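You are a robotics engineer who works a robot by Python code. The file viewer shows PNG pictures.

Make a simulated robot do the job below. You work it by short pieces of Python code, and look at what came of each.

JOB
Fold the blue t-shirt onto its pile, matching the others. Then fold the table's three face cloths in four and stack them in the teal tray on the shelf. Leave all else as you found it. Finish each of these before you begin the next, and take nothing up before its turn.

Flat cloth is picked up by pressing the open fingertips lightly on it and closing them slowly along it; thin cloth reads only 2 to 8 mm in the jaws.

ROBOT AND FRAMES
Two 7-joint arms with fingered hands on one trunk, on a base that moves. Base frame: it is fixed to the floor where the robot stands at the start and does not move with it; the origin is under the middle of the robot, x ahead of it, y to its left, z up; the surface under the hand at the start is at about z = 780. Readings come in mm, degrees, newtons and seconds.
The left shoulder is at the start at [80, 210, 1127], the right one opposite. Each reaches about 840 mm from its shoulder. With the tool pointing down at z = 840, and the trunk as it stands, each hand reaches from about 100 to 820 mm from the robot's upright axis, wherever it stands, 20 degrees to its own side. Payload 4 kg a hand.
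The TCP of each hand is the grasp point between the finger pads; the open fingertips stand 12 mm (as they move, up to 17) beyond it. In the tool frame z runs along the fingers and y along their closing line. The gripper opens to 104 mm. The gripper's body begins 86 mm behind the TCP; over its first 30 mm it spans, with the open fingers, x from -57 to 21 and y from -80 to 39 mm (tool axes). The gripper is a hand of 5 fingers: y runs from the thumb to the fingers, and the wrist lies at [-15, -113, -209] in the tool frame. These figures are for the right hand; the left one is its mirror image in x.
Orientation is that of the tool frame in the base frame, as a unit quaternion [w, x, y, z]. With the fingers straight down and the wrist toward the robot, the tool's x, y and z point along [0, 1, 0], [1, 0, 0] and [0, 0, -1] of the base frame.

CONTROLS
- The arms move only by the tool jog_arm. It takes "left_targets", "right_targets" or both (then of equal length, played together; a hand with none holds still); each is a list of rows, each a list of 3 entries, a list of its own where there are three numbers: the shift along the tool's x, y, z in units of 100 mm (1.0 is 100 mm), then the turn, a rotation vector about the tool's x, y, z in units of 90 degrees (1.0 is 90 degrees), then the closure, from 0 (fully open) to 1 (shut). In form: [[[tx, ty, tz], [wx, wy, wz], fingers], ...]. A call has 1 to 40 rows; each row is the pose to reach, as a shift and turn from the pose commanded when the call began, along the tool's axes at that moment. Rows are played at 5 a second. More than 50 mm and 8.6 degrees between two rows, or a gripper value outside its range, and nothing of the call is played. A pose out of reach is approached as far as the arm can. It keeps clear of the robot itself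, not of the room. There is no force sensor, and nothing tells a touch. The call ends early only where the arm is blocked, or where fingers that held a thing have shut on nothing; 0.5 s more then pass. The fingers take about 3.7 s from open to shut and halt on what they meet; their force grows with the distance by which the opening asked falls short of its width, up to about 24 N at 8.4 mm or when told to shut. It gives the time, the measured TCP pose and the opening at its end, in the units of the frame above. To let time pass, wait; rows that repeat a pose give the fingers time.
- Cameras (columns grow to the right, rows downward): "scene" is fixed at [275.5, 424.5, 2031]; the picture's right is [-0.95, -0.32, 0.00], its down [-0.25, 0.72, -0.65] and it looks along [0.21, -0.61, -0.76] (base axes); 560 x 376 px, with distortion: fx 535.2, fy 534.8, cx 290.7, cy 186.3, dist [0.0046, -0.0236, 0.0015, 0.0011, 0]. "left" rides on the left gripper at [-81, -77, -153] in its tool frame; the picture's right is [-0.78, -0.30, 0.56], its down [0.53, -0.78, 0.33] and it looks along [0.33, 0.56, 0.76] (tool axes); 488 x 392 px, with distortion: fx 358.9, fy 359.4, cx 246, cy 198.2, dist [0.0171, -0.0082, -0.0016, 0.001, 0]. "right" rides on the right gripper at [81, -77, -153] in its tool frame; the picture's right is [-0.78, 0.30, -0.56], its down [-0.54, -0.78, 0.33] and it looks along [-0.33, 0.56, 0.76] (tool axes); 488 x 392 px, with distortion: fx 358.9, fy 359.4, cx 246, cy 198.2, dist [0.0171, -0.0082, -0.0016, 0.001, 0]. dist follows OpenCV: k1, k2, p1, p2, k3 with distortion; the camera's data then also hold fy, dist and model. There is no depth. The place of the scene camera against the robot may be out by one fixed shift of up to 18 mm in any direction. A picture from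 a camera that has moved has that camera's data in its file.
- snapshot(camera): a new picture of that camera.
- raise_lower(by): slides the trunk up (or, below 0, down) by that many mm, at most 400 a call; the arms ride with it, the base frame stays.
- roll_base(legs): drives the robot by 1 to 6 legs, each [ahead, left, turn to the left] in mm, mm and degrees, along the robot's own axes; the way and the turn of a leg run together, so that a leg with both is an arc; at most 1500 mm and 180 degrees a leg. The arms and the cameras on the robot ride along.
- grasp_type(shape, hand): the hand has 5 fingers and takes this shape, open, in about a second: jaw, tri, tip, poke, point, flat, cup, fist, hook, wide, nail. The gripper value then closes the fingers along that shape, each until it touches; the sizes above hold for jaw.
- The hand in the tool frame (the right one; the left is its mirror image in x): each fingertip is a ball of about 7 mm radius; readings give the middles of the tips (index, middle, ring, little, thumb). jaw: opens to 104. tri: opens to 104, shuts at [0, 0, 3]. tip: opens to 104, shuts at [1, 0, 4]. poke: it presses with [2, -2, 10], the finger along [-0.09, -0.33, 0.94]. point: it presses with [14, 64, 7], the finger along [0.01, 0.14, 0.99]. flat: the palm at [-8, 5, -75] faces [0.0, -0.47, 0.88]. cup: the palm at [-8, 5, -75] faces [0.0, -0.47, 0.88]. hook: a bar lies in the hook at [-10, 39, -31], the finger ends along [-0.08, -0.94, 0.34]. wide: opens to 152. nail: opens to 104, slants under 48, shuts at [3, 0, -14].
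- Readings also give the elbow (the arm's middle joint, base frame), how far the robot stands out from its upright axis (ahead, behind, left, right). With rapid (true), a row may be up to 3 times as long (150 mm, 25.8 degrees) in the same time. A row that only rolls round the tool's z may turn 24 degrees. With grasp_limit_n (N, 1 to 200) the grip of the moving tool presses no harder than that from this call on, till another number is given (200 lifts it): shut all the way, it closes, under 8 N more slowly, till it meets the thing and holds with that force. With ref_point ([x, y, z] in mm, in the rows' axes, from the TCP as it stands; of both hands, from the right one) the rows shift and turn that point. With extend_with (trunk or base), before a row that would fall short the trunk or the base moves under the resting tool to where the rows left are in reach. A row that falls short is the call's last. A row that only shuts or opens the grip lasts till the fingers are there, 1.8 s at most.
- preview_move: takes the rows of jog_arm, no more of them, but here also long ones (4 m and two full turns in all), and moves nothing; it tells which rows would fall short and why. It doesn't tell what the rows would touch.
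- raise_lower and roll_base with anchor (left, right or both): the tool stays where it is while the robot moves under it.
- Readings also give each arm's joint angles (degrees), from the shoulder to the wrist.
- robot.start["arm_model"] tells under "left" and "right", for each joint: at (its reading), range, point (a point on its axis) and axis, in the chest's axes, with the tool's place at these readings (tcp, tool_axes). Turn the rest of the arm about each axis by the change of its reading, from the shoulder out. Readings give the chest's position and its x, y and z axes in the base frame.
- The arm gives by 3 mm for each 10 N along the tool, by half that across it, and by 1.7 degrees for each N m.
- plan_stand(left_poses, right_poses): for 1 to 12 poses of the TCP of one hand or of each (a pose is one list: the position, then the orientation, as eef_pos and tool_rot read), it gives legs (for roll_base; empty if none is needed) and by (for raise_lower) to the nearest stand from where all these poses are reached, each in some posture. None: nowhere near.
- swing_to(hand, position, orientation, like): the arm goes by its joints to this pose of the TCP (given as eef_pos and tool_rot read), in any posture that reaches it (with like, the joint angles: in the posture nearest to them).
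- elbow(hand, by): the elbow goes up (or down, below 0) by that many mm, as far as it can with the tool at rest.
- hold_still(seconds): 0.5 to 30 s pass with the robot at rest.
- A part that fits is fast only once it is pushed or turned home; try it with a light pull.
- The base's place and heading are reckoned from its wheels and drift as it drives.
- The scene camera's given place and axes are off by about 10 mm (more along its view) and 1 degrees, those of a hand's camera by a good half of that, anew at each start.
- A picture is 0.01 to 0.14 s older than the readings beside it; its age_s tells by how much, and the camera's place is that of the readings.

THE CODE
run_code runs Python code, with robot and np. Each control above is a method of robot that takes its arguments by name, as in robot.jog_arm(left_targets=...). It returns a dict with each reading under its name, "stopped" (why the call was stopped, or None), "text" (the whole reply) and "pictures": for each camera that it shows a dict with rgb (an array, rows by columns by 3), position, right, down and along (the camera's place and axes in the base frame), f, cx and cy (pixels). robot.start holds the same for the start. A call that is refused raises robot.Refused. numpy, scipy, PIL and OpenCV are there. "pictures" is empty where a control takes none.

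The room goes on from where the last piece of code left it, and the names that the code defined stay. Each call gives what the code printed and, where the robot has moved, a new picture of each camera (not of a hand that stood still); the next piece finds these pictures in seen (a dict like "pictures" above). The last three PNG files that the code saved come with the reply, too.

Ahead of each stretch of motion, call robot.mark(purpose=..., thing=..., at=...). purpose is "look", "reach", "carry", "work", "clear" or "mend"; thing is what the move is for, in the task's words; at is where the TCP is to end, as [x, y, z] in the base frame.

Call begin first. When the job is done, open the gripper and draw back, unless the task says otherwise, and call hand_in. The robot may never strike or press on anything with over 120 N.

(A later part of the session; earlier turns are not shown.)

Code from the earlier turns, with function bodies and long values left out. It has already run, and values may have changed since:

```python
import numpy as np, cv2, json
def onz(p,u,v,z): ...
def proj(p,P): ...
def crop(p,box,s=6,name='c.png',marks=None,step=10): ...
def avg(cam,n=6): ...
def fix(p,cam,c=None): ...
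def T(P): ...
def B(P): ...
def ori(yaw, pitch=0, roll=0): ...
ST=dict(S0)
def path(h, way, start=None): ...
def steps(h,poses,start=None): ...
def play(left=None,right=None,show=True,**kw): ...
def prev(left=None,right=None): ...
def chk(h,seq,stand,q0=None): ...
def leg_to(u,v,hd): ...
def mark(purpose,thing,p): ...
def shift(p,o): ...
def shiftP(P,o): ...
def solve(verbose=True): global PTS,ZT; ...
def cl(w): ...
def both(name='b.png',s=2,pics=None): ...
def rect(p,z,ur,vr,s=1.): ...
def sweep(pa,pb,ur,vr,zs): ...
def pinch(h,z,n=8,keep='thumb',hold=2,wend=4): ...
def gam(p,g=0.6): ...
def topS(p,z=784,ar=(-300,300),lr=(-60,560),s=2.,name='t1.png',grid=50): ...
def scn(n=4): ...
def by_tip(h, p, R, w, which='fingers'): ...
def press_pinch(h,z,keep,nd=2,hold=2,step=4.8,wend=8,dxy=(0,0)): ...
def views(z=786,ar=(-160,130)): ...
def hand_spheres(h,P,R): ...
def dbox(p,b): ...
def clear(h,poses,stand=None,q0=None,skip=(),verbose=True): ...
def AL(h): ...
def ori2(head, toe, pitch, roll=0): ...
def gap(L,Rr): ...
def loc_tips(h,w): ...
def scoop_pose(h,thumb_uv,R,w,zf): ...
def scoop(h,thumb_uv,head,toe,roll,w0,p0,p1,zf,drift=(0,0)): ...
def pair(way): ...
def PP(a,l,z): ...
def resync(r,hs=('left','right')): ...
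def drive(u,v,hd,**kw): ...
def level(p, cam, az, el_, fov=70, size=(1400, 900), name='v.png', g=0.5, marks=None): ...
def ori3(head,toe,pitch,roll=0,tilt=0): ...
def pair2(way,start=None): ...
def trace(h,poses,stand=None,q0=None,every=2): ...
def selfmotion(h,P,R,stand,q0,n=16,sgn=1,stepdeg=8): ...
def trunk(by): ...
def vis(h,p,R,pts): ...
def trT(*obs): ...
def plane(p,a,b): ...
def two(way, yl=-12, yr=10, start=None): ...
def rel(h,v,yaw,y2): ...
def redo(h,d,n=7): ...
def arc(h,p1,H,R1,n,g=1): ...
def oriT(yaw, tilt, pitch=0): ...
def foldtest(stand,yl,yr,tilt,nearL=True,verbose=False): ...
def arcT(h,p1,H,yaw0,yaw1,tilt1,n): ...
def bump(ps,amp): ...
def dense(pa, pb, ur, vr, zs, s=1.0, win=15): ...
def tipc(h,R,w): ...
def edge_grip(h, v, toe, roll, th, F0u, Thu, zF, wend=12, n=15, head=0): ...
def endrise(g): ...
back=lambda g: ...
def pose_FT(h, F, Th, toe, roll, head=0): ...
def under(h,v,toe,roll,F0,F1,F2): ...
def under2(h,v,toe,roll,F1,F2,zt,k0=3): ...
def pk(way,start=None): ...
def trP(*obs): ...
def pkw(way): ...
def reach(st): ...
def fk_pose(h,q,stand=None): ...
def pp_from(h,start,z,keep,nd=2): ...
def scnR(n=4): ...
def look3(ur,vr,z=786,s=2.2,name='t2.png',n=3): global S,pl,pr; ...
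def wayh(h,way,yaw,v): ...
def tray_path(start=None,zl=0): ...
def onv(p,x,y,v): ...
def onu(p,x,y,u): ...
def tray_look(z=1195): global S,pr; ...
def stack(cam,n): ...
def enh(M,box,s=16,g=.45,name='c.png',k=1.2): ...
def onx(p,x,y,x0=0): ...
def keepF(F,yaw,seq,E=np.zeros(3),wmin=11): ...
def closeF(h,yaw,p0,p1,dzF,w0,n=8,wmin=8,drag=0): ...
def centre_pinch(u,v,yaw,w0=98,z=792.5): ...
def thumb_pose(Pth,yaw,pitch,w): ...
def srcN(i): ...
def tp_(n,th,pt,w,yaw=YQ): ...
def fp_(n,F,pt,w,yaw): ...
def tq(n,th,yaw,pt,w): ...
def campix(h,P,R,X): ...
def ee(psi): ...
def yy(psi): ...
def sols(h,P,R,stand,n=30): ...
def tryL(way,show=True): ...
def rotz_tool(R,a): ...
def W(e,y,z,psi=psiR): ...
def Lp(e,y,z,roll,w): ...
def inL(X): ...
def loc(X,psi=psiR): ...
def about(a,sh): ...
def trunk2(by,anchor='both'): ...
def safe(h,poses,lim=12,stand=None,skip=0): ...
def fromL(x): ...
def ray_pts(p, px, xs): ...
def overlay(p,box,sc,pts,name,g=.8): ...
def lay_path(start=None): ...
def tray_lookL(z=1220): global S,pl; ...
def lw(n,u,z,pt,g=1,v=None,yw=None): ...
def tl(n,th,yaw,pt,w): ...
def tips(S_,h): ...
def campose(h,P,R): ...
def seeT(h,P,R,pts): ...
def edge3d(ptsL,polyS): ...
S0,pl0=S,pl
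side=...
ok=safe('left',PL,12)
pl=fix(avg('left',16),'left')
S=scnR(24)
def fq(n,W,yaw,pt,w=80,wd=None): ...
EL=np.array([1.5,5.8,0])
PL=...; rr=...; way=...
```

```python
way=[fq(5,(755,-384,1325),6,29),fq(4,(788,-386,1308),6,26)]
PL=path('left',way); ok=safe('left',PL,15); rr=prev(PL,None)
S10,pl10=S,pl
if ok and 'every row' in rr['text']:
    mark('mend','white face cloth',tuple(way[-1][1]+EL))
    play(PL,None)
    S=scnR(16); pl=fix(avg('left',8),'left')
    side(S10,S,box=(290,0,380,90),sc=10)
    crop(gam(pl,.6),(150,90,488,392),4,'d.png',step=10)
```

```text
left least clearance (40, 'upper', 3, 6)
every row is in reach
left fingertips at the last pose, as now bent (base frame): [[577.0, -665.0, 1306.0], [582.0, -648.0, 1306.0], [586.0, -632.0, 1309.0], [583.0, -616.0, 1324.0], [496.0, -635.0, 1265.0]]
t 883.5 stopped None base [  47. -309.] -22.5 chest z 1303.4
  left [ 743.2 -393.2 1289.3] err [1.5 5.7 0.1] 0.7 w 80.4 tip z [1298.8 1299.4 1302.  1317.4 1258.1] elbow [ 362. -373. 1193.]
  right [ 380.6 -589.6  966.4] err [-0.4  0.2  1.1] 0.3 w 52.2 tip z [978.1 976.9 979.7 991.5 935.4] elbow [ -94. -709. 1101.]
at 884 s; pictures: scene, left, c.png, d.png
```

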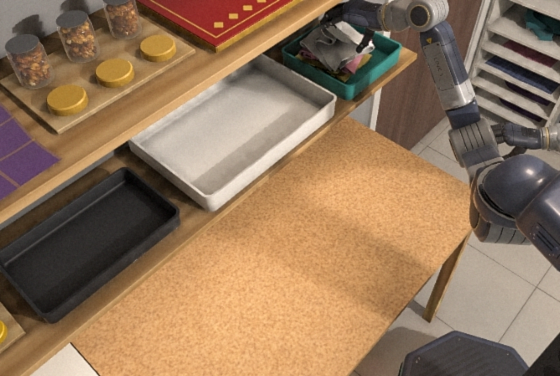

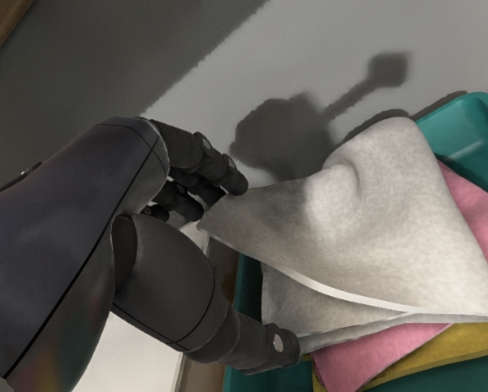

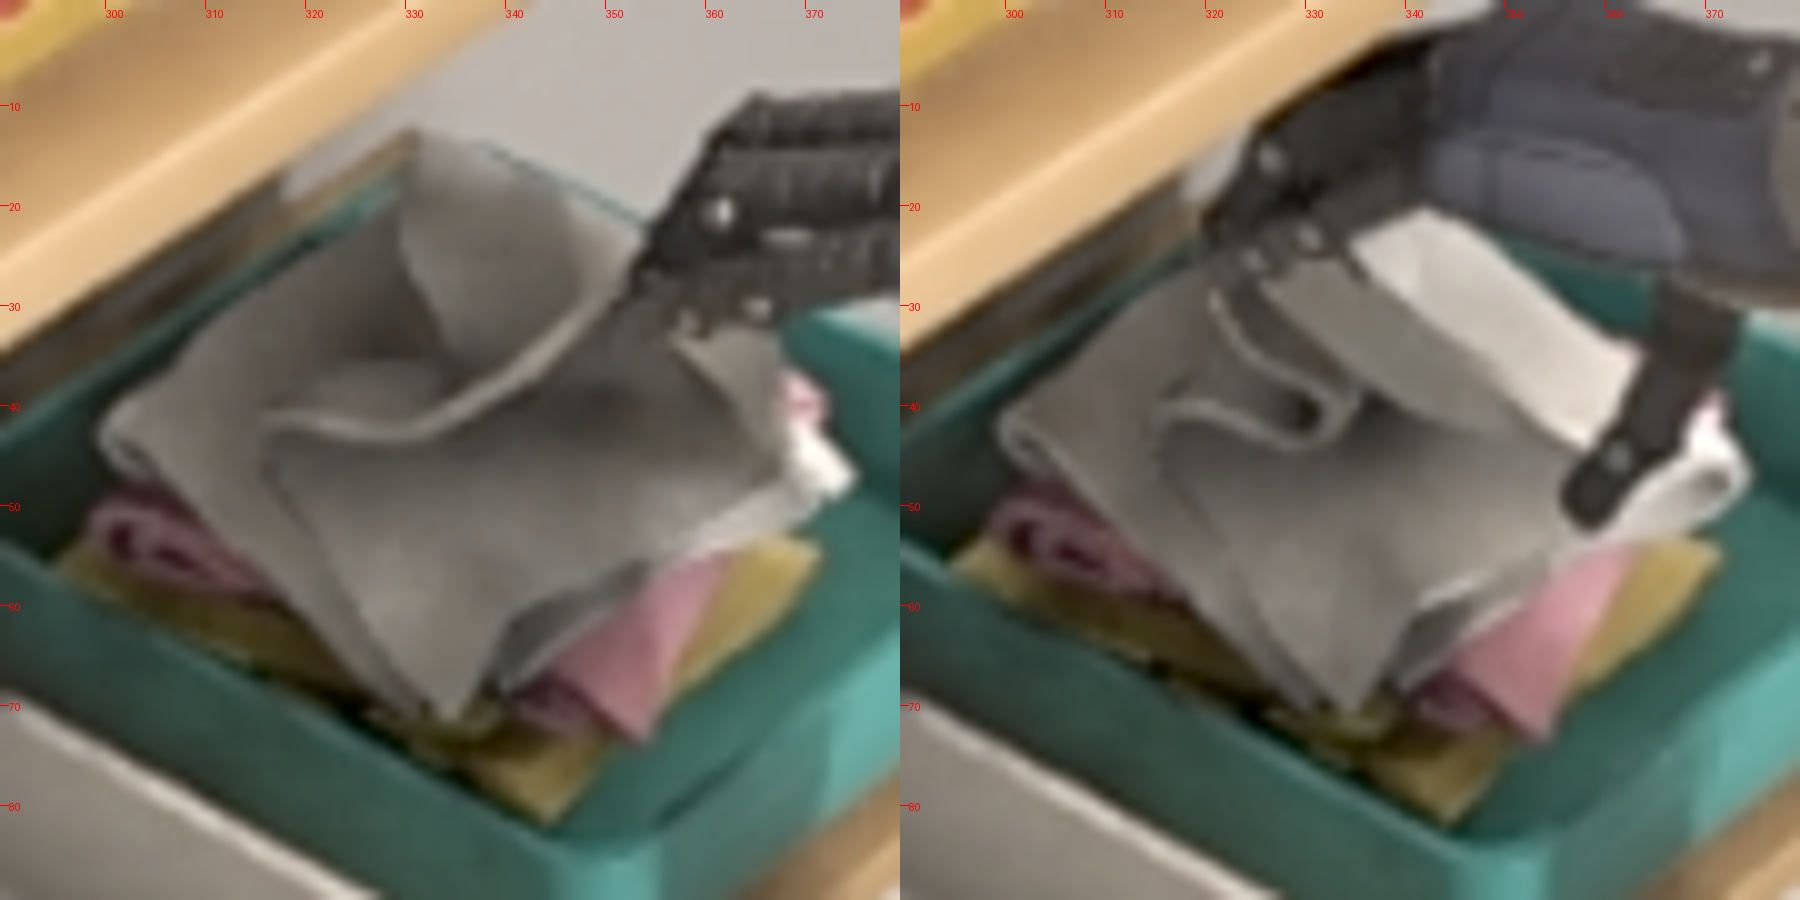

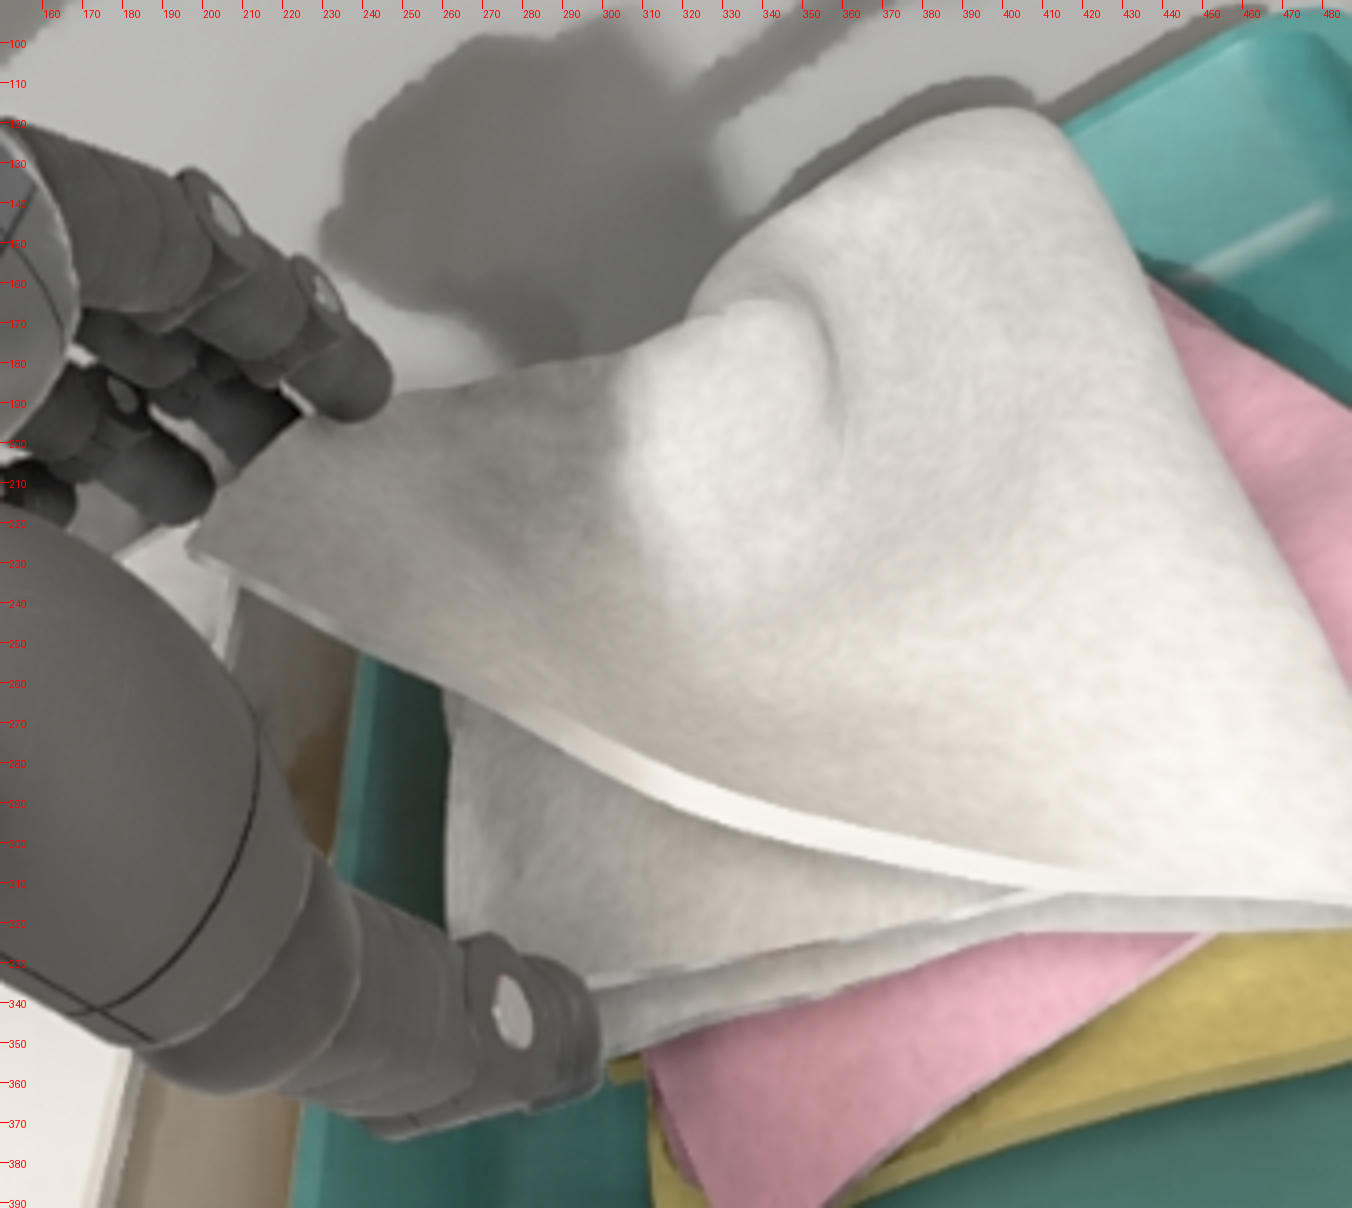

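```python
S=scnR(32)
print('upper layer edge'); edge3d([(250,188),(265,185),(280,180),(305,177),(320,169)],[(322,22),(320,28),(321.5,32),(324,35),(330,38),(335,39.5)])
print('near edge'); edge3d([(198,227),(240,252),(290,280),(340,298),(400,309)],[(330,24),(336,28),(345,35),(352,41),(358,45),(365,46)])
print('wedge in scene',proj(S,B(np.array([788,-386,1308.]))).round(1))
for n,p in (('crease',(315,43)),('mid top',(320,40)),('mid low',(329,44)),('roll',(335,40.5)),('up1',(328,37)),('up2',(321,31))):
    print(n,[T(onz(S,*p,z)).round(0).tolist() for z in (1245,1255,1265,1275,1285)])
crop(gam(S,.55),(295,10,365,80),20,'c.png',step=5)
```

```text
upper layer edge
(250, 188) (array([ 812.3, -385.8, 1287.4]), array([0.1, 0.1]))
(265, 185) (array([ 818.5, -392.9, 1279.7]), array([0., 0.]))
(280, 180) (array([ 825.1, -401.2, 1273.1]), array([0., 0.]))
(305, 177) (array([ 835.8, -413.4, 1258.2]), array([0.1, 0.1]))
(320, 169) (array([ 843.7, -423.9, 1252.8]), array([0.1, 0.1]))
near edge
(198, 227) (array([ 756.4, -374.1, 1313.3]), array([0., 0.]))
(240, 252) (array([ 743.9, -390. , 1294. ]), array([0.1, 0.1]))
(290, 280) (array([ 732. , -407. , 1272.3]), array([0.1, 0.1]))
(340, 298) (array([ 724.9, -424.4, 1254.4]), array([0.1, 0.1]))
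(400, 309) (array([ 717.5, -447.4, 1241.5]), array([0.4, 0.4]))
wedge in scene [[328.6  22.7]]
crease [[817.0, -372.0, 1245.0], [808.0, -361.0, 1255.0], [798.0, -349.0, 1265.0], [789.0, -338.0, 1275.0], [780.0, -327.0, 1285.0]]
mid top [[815.0, -389.0, 1245.0], [806.0, -378.0, 1255.0], [797.0, -367.0, 1265.0], [788.0, -356.0, 1275.0], [779.0, -344.0, 1285.0]]
mid low [[788.0, -391.0, 1245.0], [779.0, -380.0, 1255.0], [770.0, -369.0, 1265.0], [761.0, -357.0, 1275.0], [753.0, -346.0, 1285.0]]
roll [[786.0, -413.0, 1245.0], [777.0, -401.0, 1255.0], [768.0, -389.0, 1265.0], [760.0, -378.0, 1275.0], [751.0, -366.0, 1285.0]]
up1 [[809.0, -413.0, 1245.0], [800.0, -401.0, 1255.0], [791.0, -390.0, 1265.0], [782.0, -378.0, 1275.0], [773.0, -366.0, 1285.0]]
up2 [[839.0, -421.0, 1245.0], [829.0, -409.0, 1255.0], [820.0, -398.0, 1265.0], [811.0, -386.0, 1275.0], [801.0, -374.0, 1285.0]]
at 887 s; pictures: c.png
```

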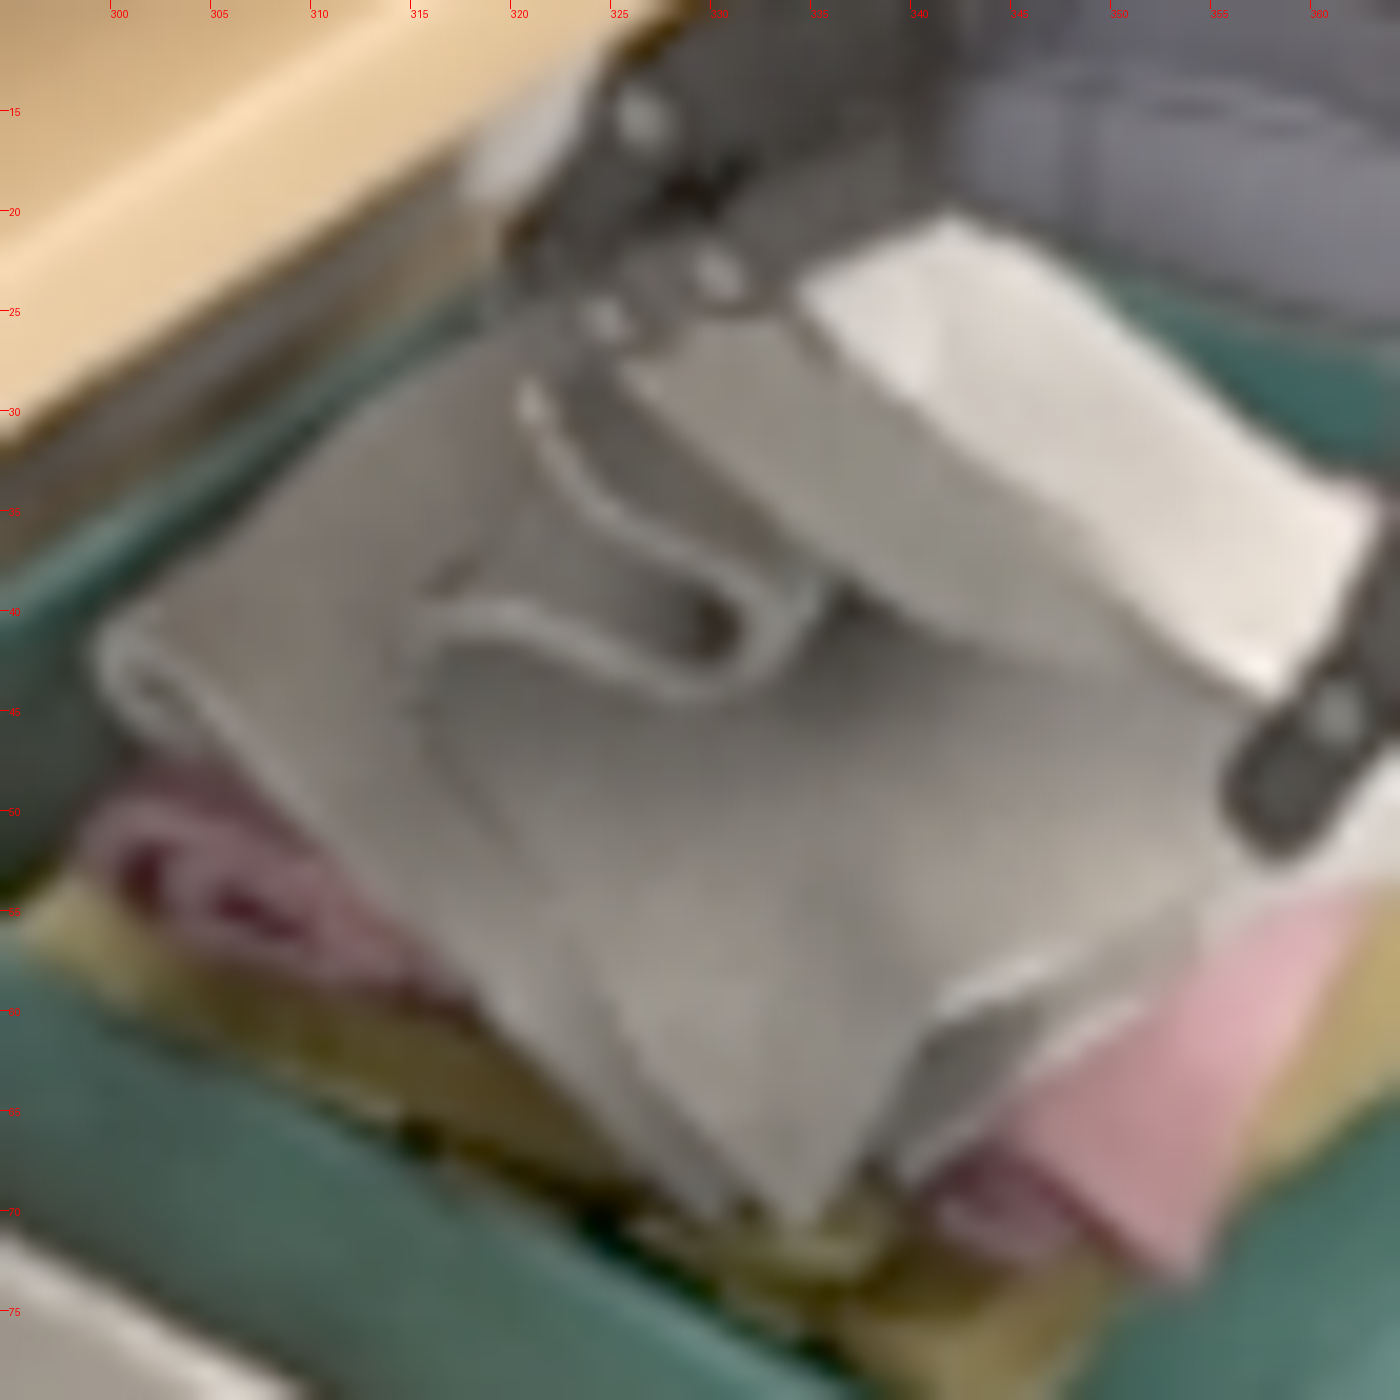

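```python
def wedge_of(q,w):
    return q[1]+EL+T(q[2]@np.array([2.4,w/2+9,3]))
NRp=np.array([711,-485,1222.])
for spec in ([(4,(728,-405,1258),6,42,62),(4,(762,-413,1255),10,58,44),(6,(800,-396,1258),6,66,24),(5,(830,-380,1264),0,70,14)],
             [(4,(728,-405,1258),6,42,62),(4,(762,-413,1255),10,58,44),(6,(800,-396,1258),0,70,24),(5,(830,-380,1264),-10,78,14)]):
    way=[tl(*s) for s in spec]
    print([(wedge_of(q,s[4]).round(0).tolist(),round(np.linalg.norm(wedge_of(q,s[4])-NRp))) for q,s in zip(way,spec)])
    PL=path('left',way); clear('left',PL); rr=prev(PL,None); print(steps('left',PL))
```

```text
[([786.0, -397.0, 1310.0], 145), ([793.0, -405.0, 1306.0], 142), ([816.0, -392.0, 1294.0], 158), ([841.0, -378.0, 1292.0], 182)]
left ik err 0.0 {'shelf': (18, 18, 9), 'upper': (51, 0, 8), 'tray_near': (6, 18, 8)} q [-15.  46.  14.  73. -78. -24.  57.]
every row is in reach
left fingertips at the last pose, as now bent (base frame): [[640.0, -681.0, 1321.0], [647.0, -665.0, 1321.0], [651.0, -649.0, 1323.0], [642.0, -629.0, 1328.0], [612.0, -663.0, 1232.0]]
(np.float64(8.2), np.float64(4.1))
[([786.0, -397.0, 1310.0], 145), ([793.0, -405.0, 1306.0], 142), ([814.0, -394.0, 1295.0], 156), ([837.0, -379.0, 1293.0], 180)]
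left ik err 0.0 {'shelf': (-14, 18, 9), 'upper': (51, 0, 8), 'tray_near': (-14, 18, 8)} q [ -6.  41.   6.  74. -96. -11.  87.]
every row is in reach
left fingertips at the last pose, as now bent (base frame): [[631.0, -680.0, 1324.0], [640.0, -665.0, 1324.0], [646.0, -650.0, 1325.0], [641.0, -628.0, 1328.0], [617.0, -663.0, 1231.0]]
(np.float64(8.1), np.float64(4.1))
at 887 s; pictures: scene
```

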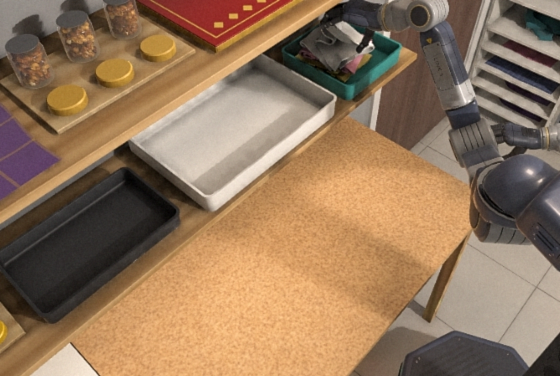

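```python
spec=[(4,(726,-404,1258),6,41,63),(5,(760,-410,1256),8,55,44)]
way=[tl(*s) for s in spec]
print([(wedge_of(q,s[4]).round(0).tolist(),round(np.linalg.norm(wedge_of(q,s[4])-NRp))) for q,s in zip(way,spec)])
PL=path('left',way); ok=safe('left',PL,12); rr=prev(PL,None); print(steps('left',PL))
S11,pl11=S,pl
if ok and 'every row' in rr['text']:
    mark('mend','white face cloth',tuple(way[-1][1]+EL))
    play(PL,None)
    print([T(t).round(1) for t in tips(ST,'left')])
    S=scnR(16); pl=fix(avg('left',8),'left')
    side(S11,S,box=(290,0,380,90),sc=10)
    crop(gam(pl,.6),(150,90,488,392),4,'d.png',step=10)
```

```text
[([785.0, -395.0, 1309.0], 146), ([794.0, -403.0, 1305.0], 143)]
left least clearance (36, 'tray_near', 8, 7)
every row is in reach
left fingertips at the last pose, as now bent (base frame): [[588.0, -685.0, 1318.0], [592.0, -669.0, 1318.0], [594.0, -652.0, 1320.0], [585.0, -634.0, 1329.0], [536.0, -666.0, 1240.0]]
(np.float64(5.9), np.float64(3.8))
t 889.0 stopped None base [  47. -309.] -22.5 chest z 1303.4
  left [ 774.6 -407.5 1280.7] err [ 1.7  6.3 -0.5] 0.3 w 44.9 tip z [1295.  1296.  1297.6 1306.2 1247.9] elbow [ 338. -325. 1106.]
  right [ 380.7 -589.6  966.4] err [-0.3  0.3  1.1] 0.3 w 52.2 tip z [978.1 976.9 979.7 991.5 935.4] elbow [ -94. -709. 1101.]
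[array([ 795.8, -410.8, 1302. ]), array([ 792.7, -393.7, 1303. ]), array([ 788.7, -377.1, 1304.6]), array([ 777.1, -364.6, 1313.2]), array([ 760.4, -409.4, 1254.9])]
at 889 s; pictures: scene, left, c.png, d.png
```

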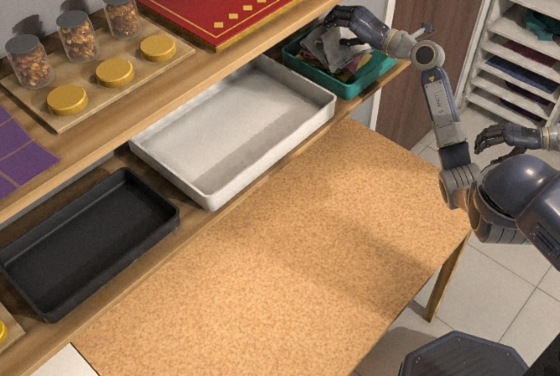

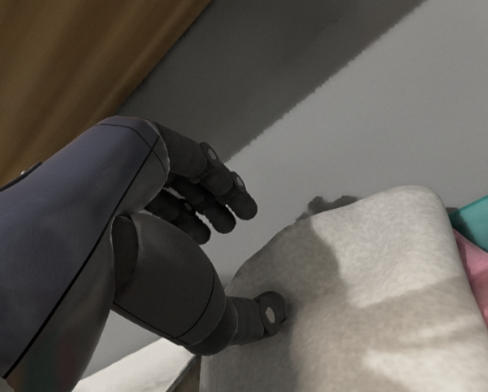

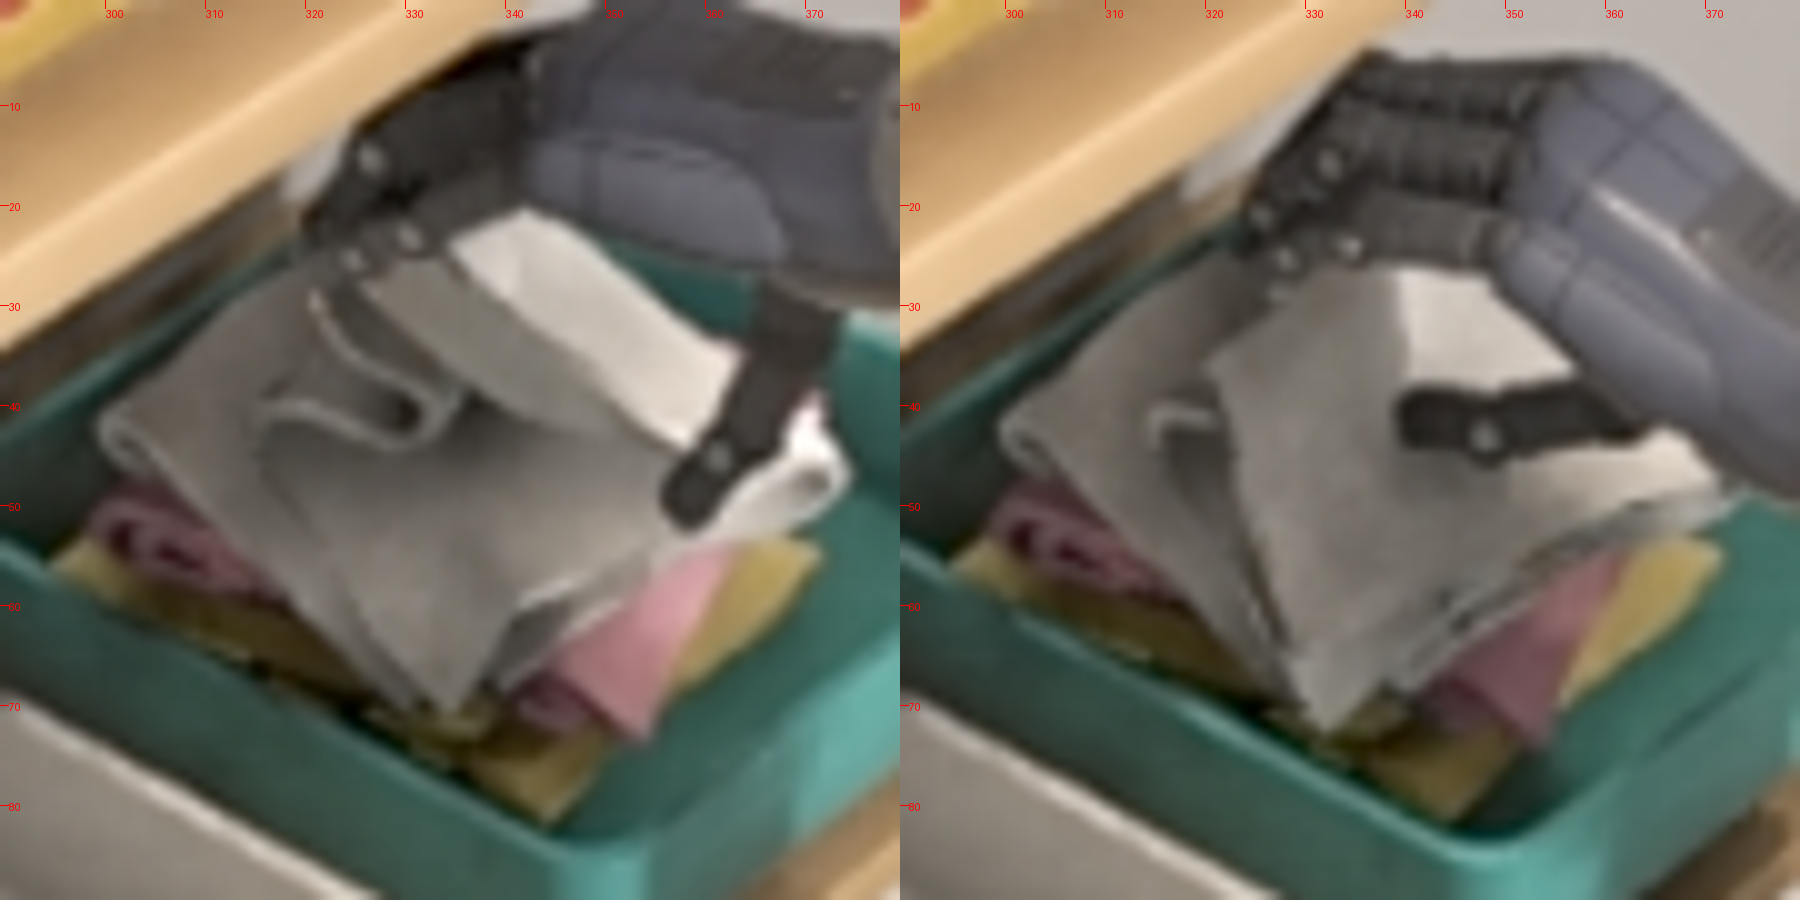

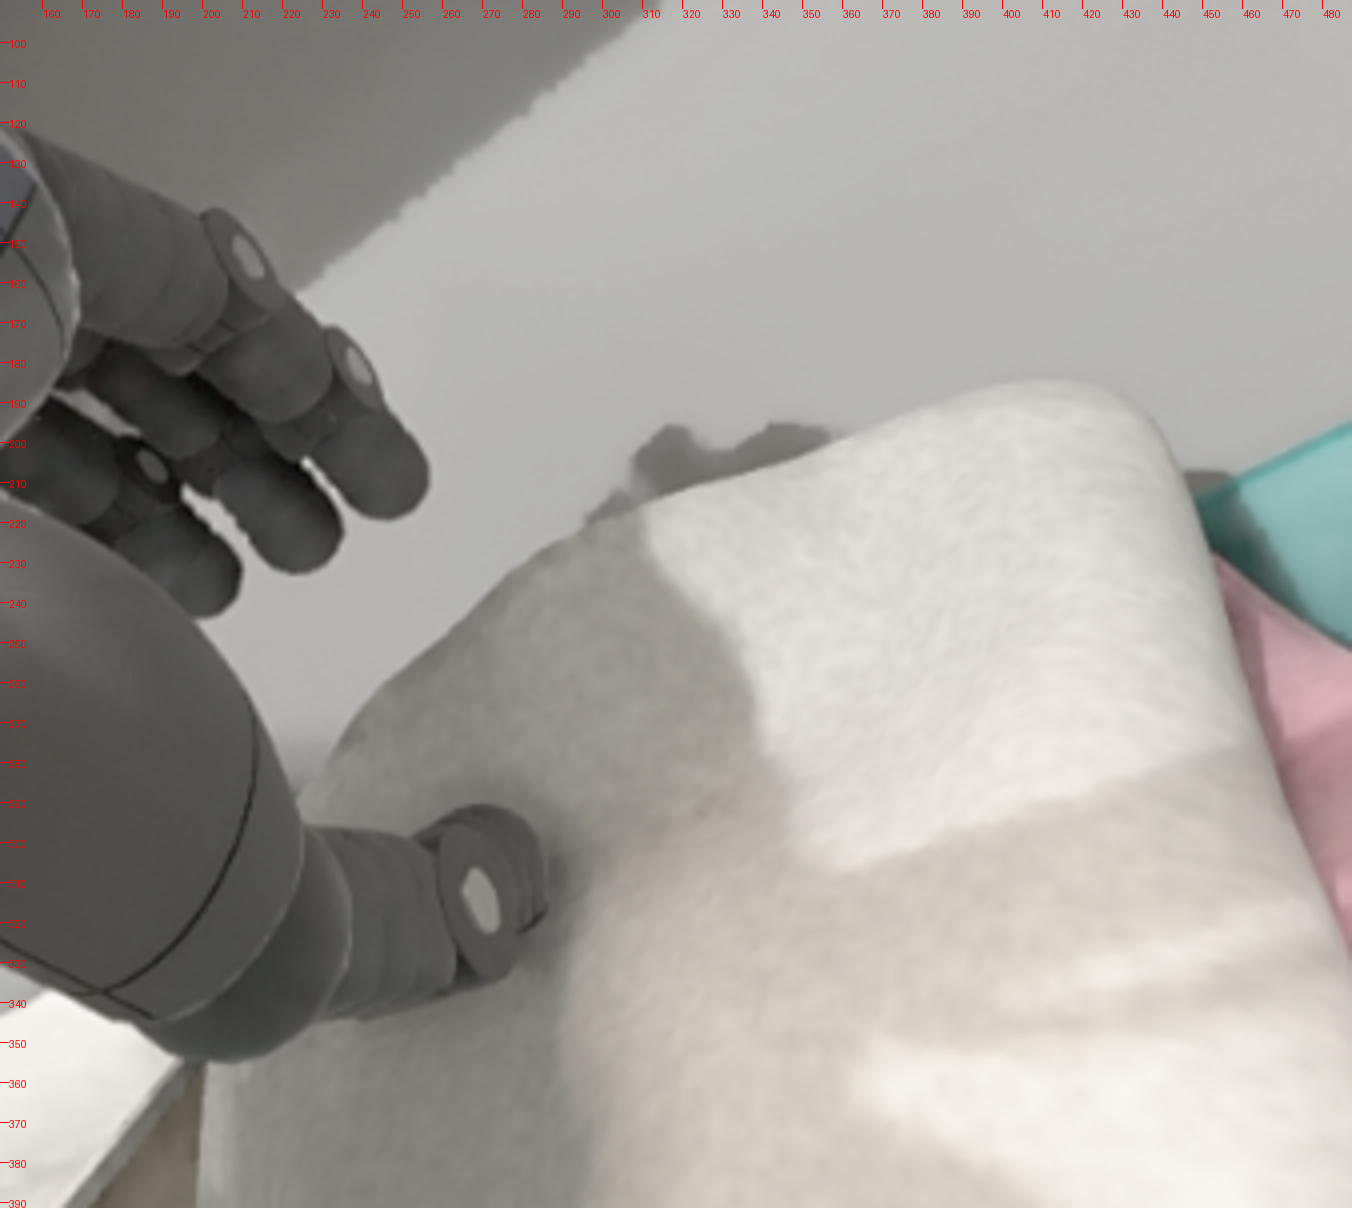

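```python
way=[tl(3,(752,-407,1280),8,53,50),(5,np.array([690,-385,1322]),ori(6,40),cl(70))]
PL=path('left',way); ok=safe('left',PL,12); rr=prev(PL,None); print(steps('left',PL))
S12,pl12=S,pl
if ok and 'every row' in rr['text']:
    mark('look','white face cloth',(692,-379,1322))
    play(PL,None)
    tray_lookL(1245)
    crop(gam(pl,.6),(220,80,488,392),4,'d.png',step=10)
    S=scnR(32)
    crop(gam(S,.55),(290,5,380,85),16,'c.png',step=5)
```

```text
left least clearance (41, 'upper', 7, 4)
every row is in reach
left fingertips at the last pose, as now bent (base frame): [[516.0, -627.0, 1337.0], [521.0, -611.0, 1337.0], [524.0, -594.0, 1340.0], [521.0, -577.0, 1351.0], [474.0, -609.0, 1301.0]]
(np.float64(23.6), np.float64(2.6))
t 891.0 stopped None base [  47. -309.] -22.5 chest z 1302.5
  left [ 691.  -379.  1322.3] err [1.  6.  0.3] 0.9 w 68.1 tip z [1339.  1339.8 1342.2 1353.1 1285.8] elbow [ 325. -367. 1144.]
  right [ 380.7 -589.7  966.3] err [-0.3  0.2  1. ] 0.3 w 52.2 tip z [978.  976.8 979.6 991.4 935.3] elbow [ -93. -710. 1100.]
at 891 s; pictures: scene, left, t2.png, d.png, c.png
```

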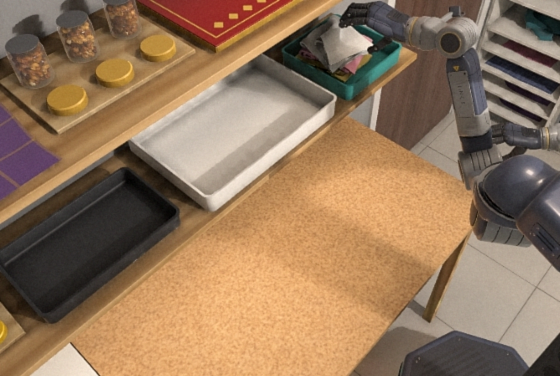

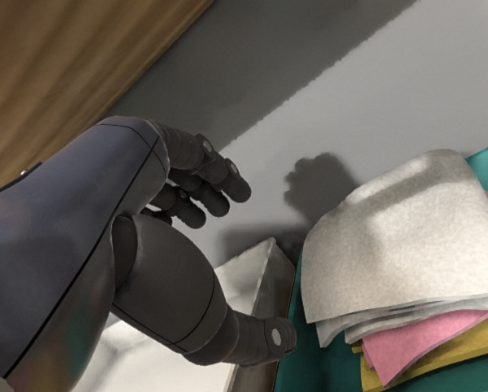

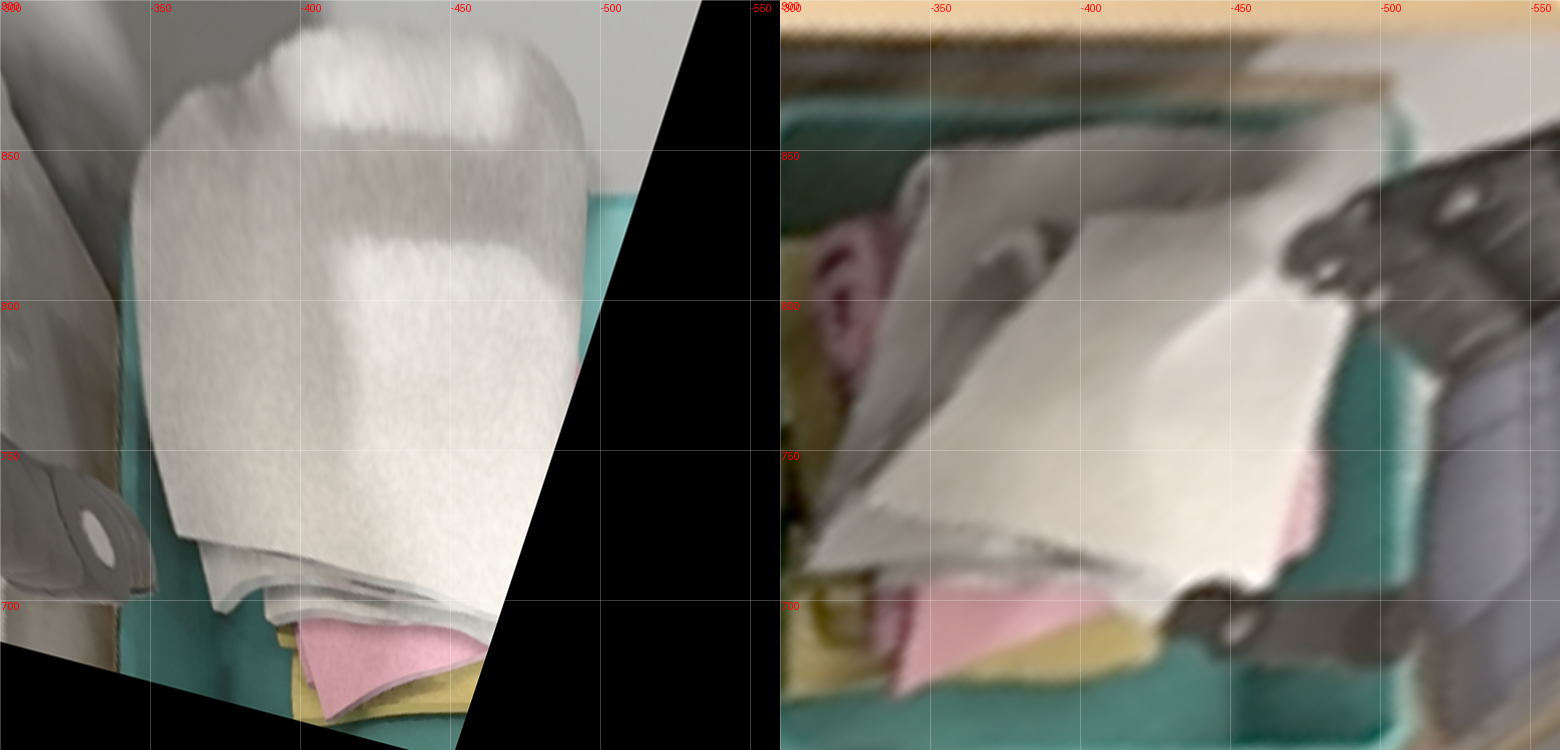

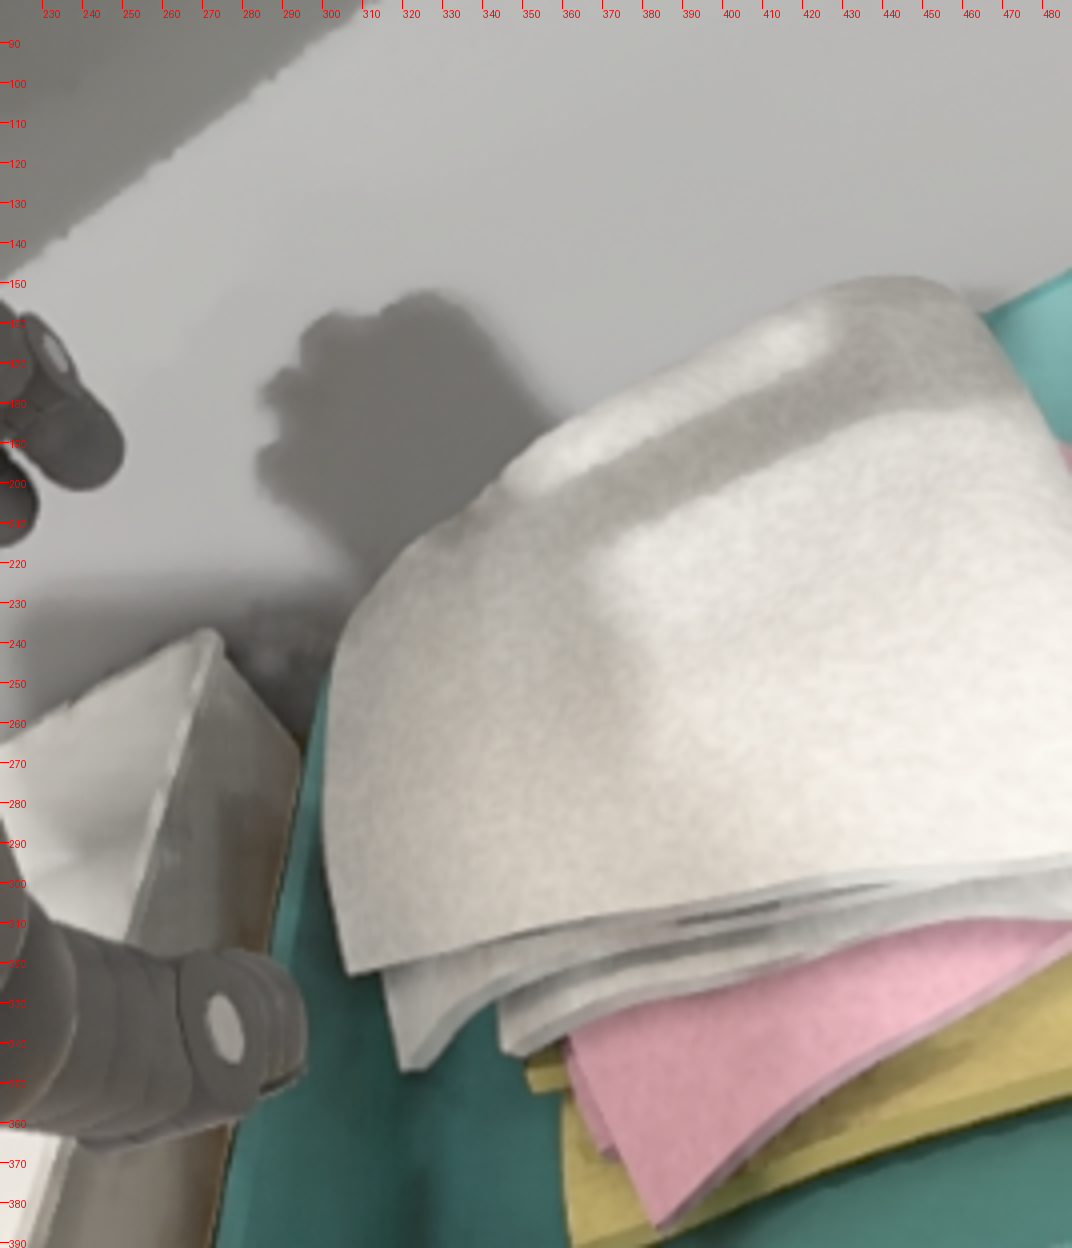

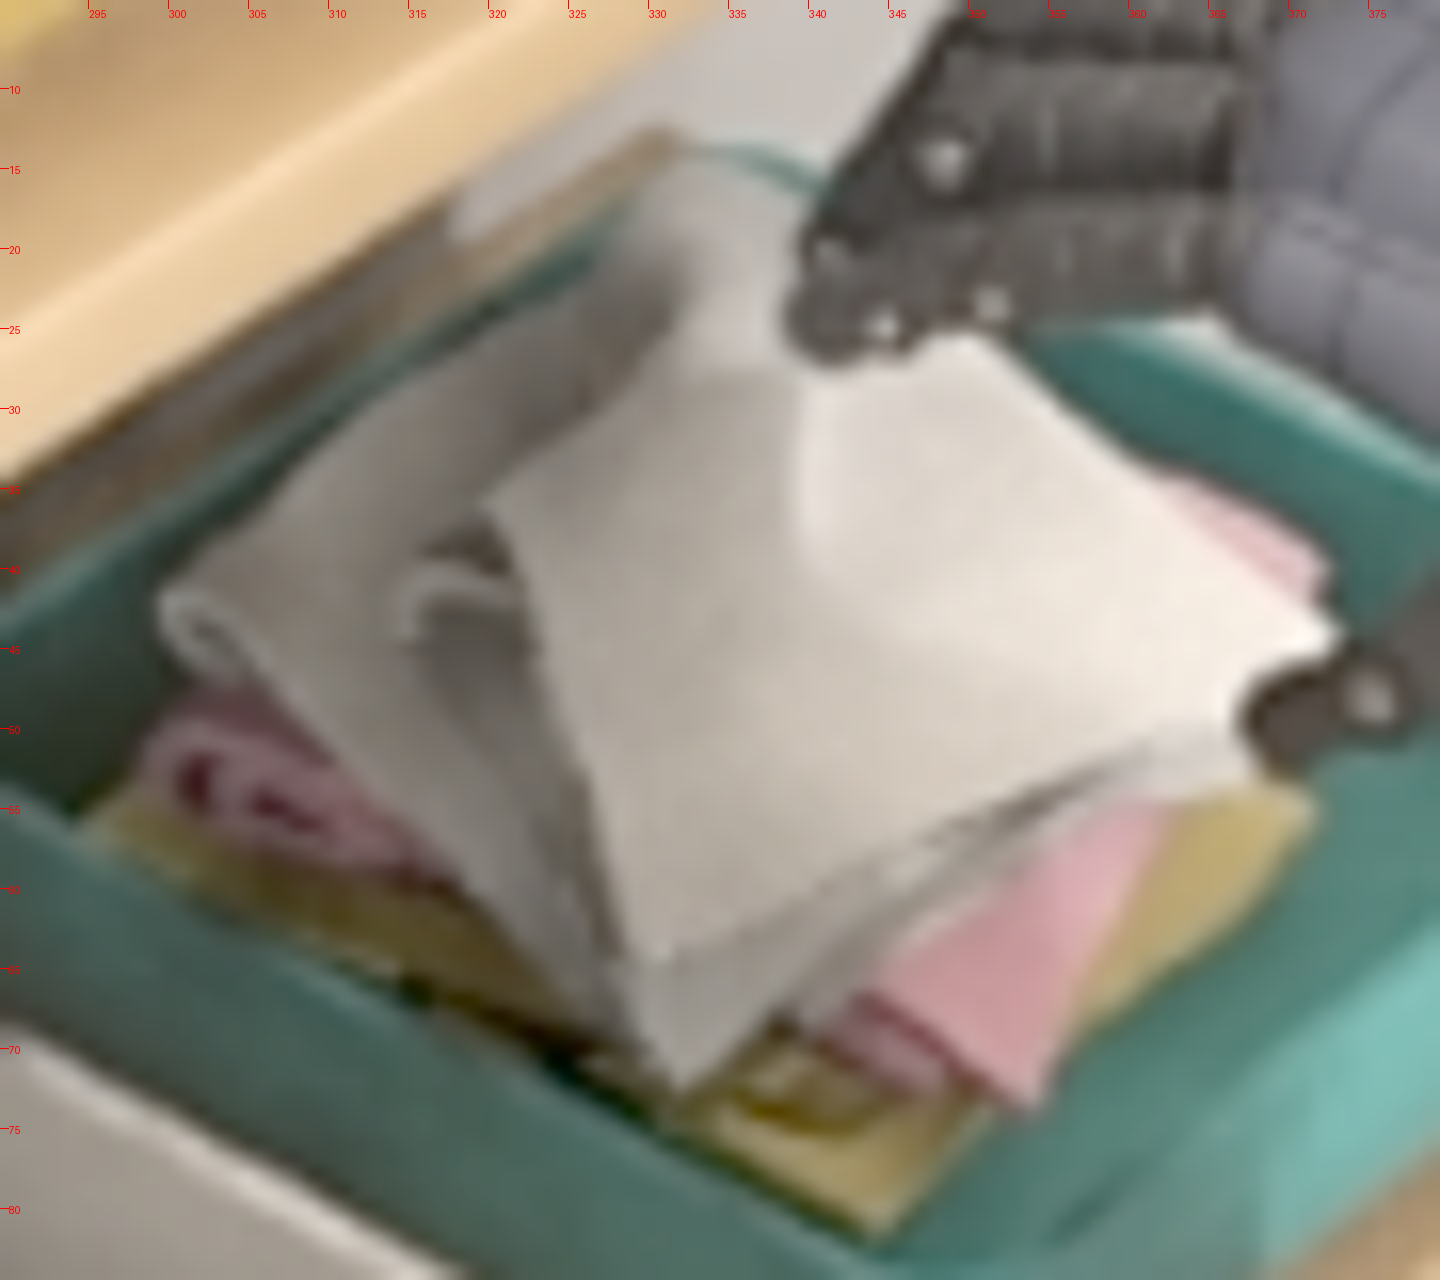

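```python
for n,a,b in (('P1',(329,65),(307,322)),('P2',(332,72.5),(322,346)),('P4',(340,69),(347,343)),('FR',(333,15),(445,148))):
    print(n,trT((S,*a),(pl,*b)))
print('ply1 left edge'); edge3d([(302,295),(300,270),(303,245),(312,228),(325,212)],[(329,65),(326,53),(323,44),(320,36),(325,31),(331,27)])
pts=[(810,-365,1255),(790,-360,1243),(815,-385,1268),(850,-345,1243),(780,-390,1250),(740,-347,1220)]
for th,yw,pt,w in (((740,-300,1300),-25,40,50),((750,-290,1295),-35,40,50),((745,-270,1290),-40,45,40),((760,-310,1295),-25,40,50),((735,-290,1285),-30,48,40)):
    q=tq(1,th,yw,pt,w); P=B(q[1]); print(th,yw,pt,'cam',T(campose('left',P,q[2])[0]).round(0),seeT('left',P,q[2],pts))
    clear('left',[(P,q[2],q[3])])
```

```text
P1 (array([ 747.2, -343.9, 1227. ]), array([0.9, 0.9]))
P2 (array([ 738.3, -345.7, 1208.4]), array([0.4, 0.4]))
P4 (array([ 731.2, -368.1, 1209.9]), array([0.2, 0.2]))
FR (array([ 855.1, -489. , 1252.1]), array([0.1, 0.1]))
ply1 left edge
(302, 295) (array([ 758.4, -348.8, 1242.1]), array([0., 0.]))
(300, 270) (array([ 771.1, -354.8, 1255.4]), array([0.1, 0.1]))
(303, 245) (array([ 787.2, -363.3, 1265.9]), array([0.1, 0.1]))
(312, 228) (array([ 801.4, -373. , 1269. ]), array([0., 0.]))
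(325, 212) (array([ 802.2, -390.3, 1275.8]), array([0., 0.]))
(740, -300, 1300) -25 40 cam [ 584. -317. 1390.] [(349, 259), (369, 286), (356, 225), (316, 272), (406, 252), (425, 366)]
left ik err 0.0 {'upper': (37, 0, 6)} q [-14.  68.  37.  93.  -3. -80. -34.]
(750, -290, 1295) -35 40 cam [ 593. -279. 1385.] [(342, 254), (366, 277), (346, 221), (305, 275), (399, 240), (435, 345)]
left ik err 0.2 {'upper': (25, 0, 9)} q [ -7.  70.  39.  87.   9. -85. -41.]
(745, -270, 1290) -40 45 cam [ 582. -239. 1365.] [(345, 240), (368, 258), (347, 210), (309, 266), (397, 222), (436, 308)]
left ik err 0.3 {'upper': (50, 0, 9)} q [ -2.  65.  40.  89.  22. -87. -46.]
(760, -310, 1295) -25 40 cam [ 604. -327. 1385.] [(349, 272), (370, 303), (356, 236), (312, 284), (411, 266), (434, 397)]
left ik err 0.0 {'upper': (30, 0, 9)} q [-12.  68.  36.  88.  -3. -75. -33.]
(735, -290, 1285) -30 48 cam [ 565. -286. 1352.] [(342, 248), (360, 270), (349, 217), (310, 270), (395, 235), (415, 334)]
left ik err 0.0 {} q [ -9.  58.  37.  99.  15. -76. -37.]
at 891 s; pictures: none, as the robot has not moved
```

```python
way=[tl(7,(752,-300,1292),-28,45,44)]
PL=path('left',way); ok=safe('left',PL,15); rr=prev(PL,None); print(steps('left',PL))
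S13,pl13=S,pl
if ok and 'every row' in rr['text']:
    mark('mend','white face cloth',tuple(way[-1][1]+EL))
    play(PL,None)
    print([T(t).round(1) for t in tips(ST,'left')])
    S=scnR(24); pl=fix(avg('left',16),'left')
    crop(gam(pl,.5),(260,140,488,380),6,'d.png',step=10)
    crop(gam(S,.55),(290,5,380,85),14,'c.png',step=5)
```

```text
left least clearance (41, 'upper', 0, 4)
every row is in reach
left fingertips at the last pose, as now bent (base frame): [[607.0, -606.0, 1340.0], [621.0, -596.0, 1341.0], [633.0, -583.0, 1343.0], [639.0, -567.0, 1354.0], [573.0, -557.0, 1281.0]]
(np.float64(22.3), np.float64(4.9))
t 893.0 stopped None base [  47. -309.] -22.5 chest z 1303.1
  left [ 767.7 -307.8 1314.4] err [0.7 6.8 0.1] 0.7 w 42.0 tip z [1324.2 1324.8 1328.  1338.9 1286.2] elbow [ 411. -297. 1151.]
  right [ 380.8 -589.2  966.5] err [-0.2  0.6  1.2] 0.3 w 52.2 tip z [978.2 977.  979.8 991.6 935.5] elbow [ -94. -709. 1101.]
[array([ 785.9, -323.3, 1331.2]), array([ 793.2, -309.1, 1331.8]), array([ 799.8, -292.7, 1335. ]), array([ 799.5, -276.2, 1345.9]), array([ 752.1, -299.8, 1293.2])]
at 893 s; pictures: scene, left, d.png, c.png
```

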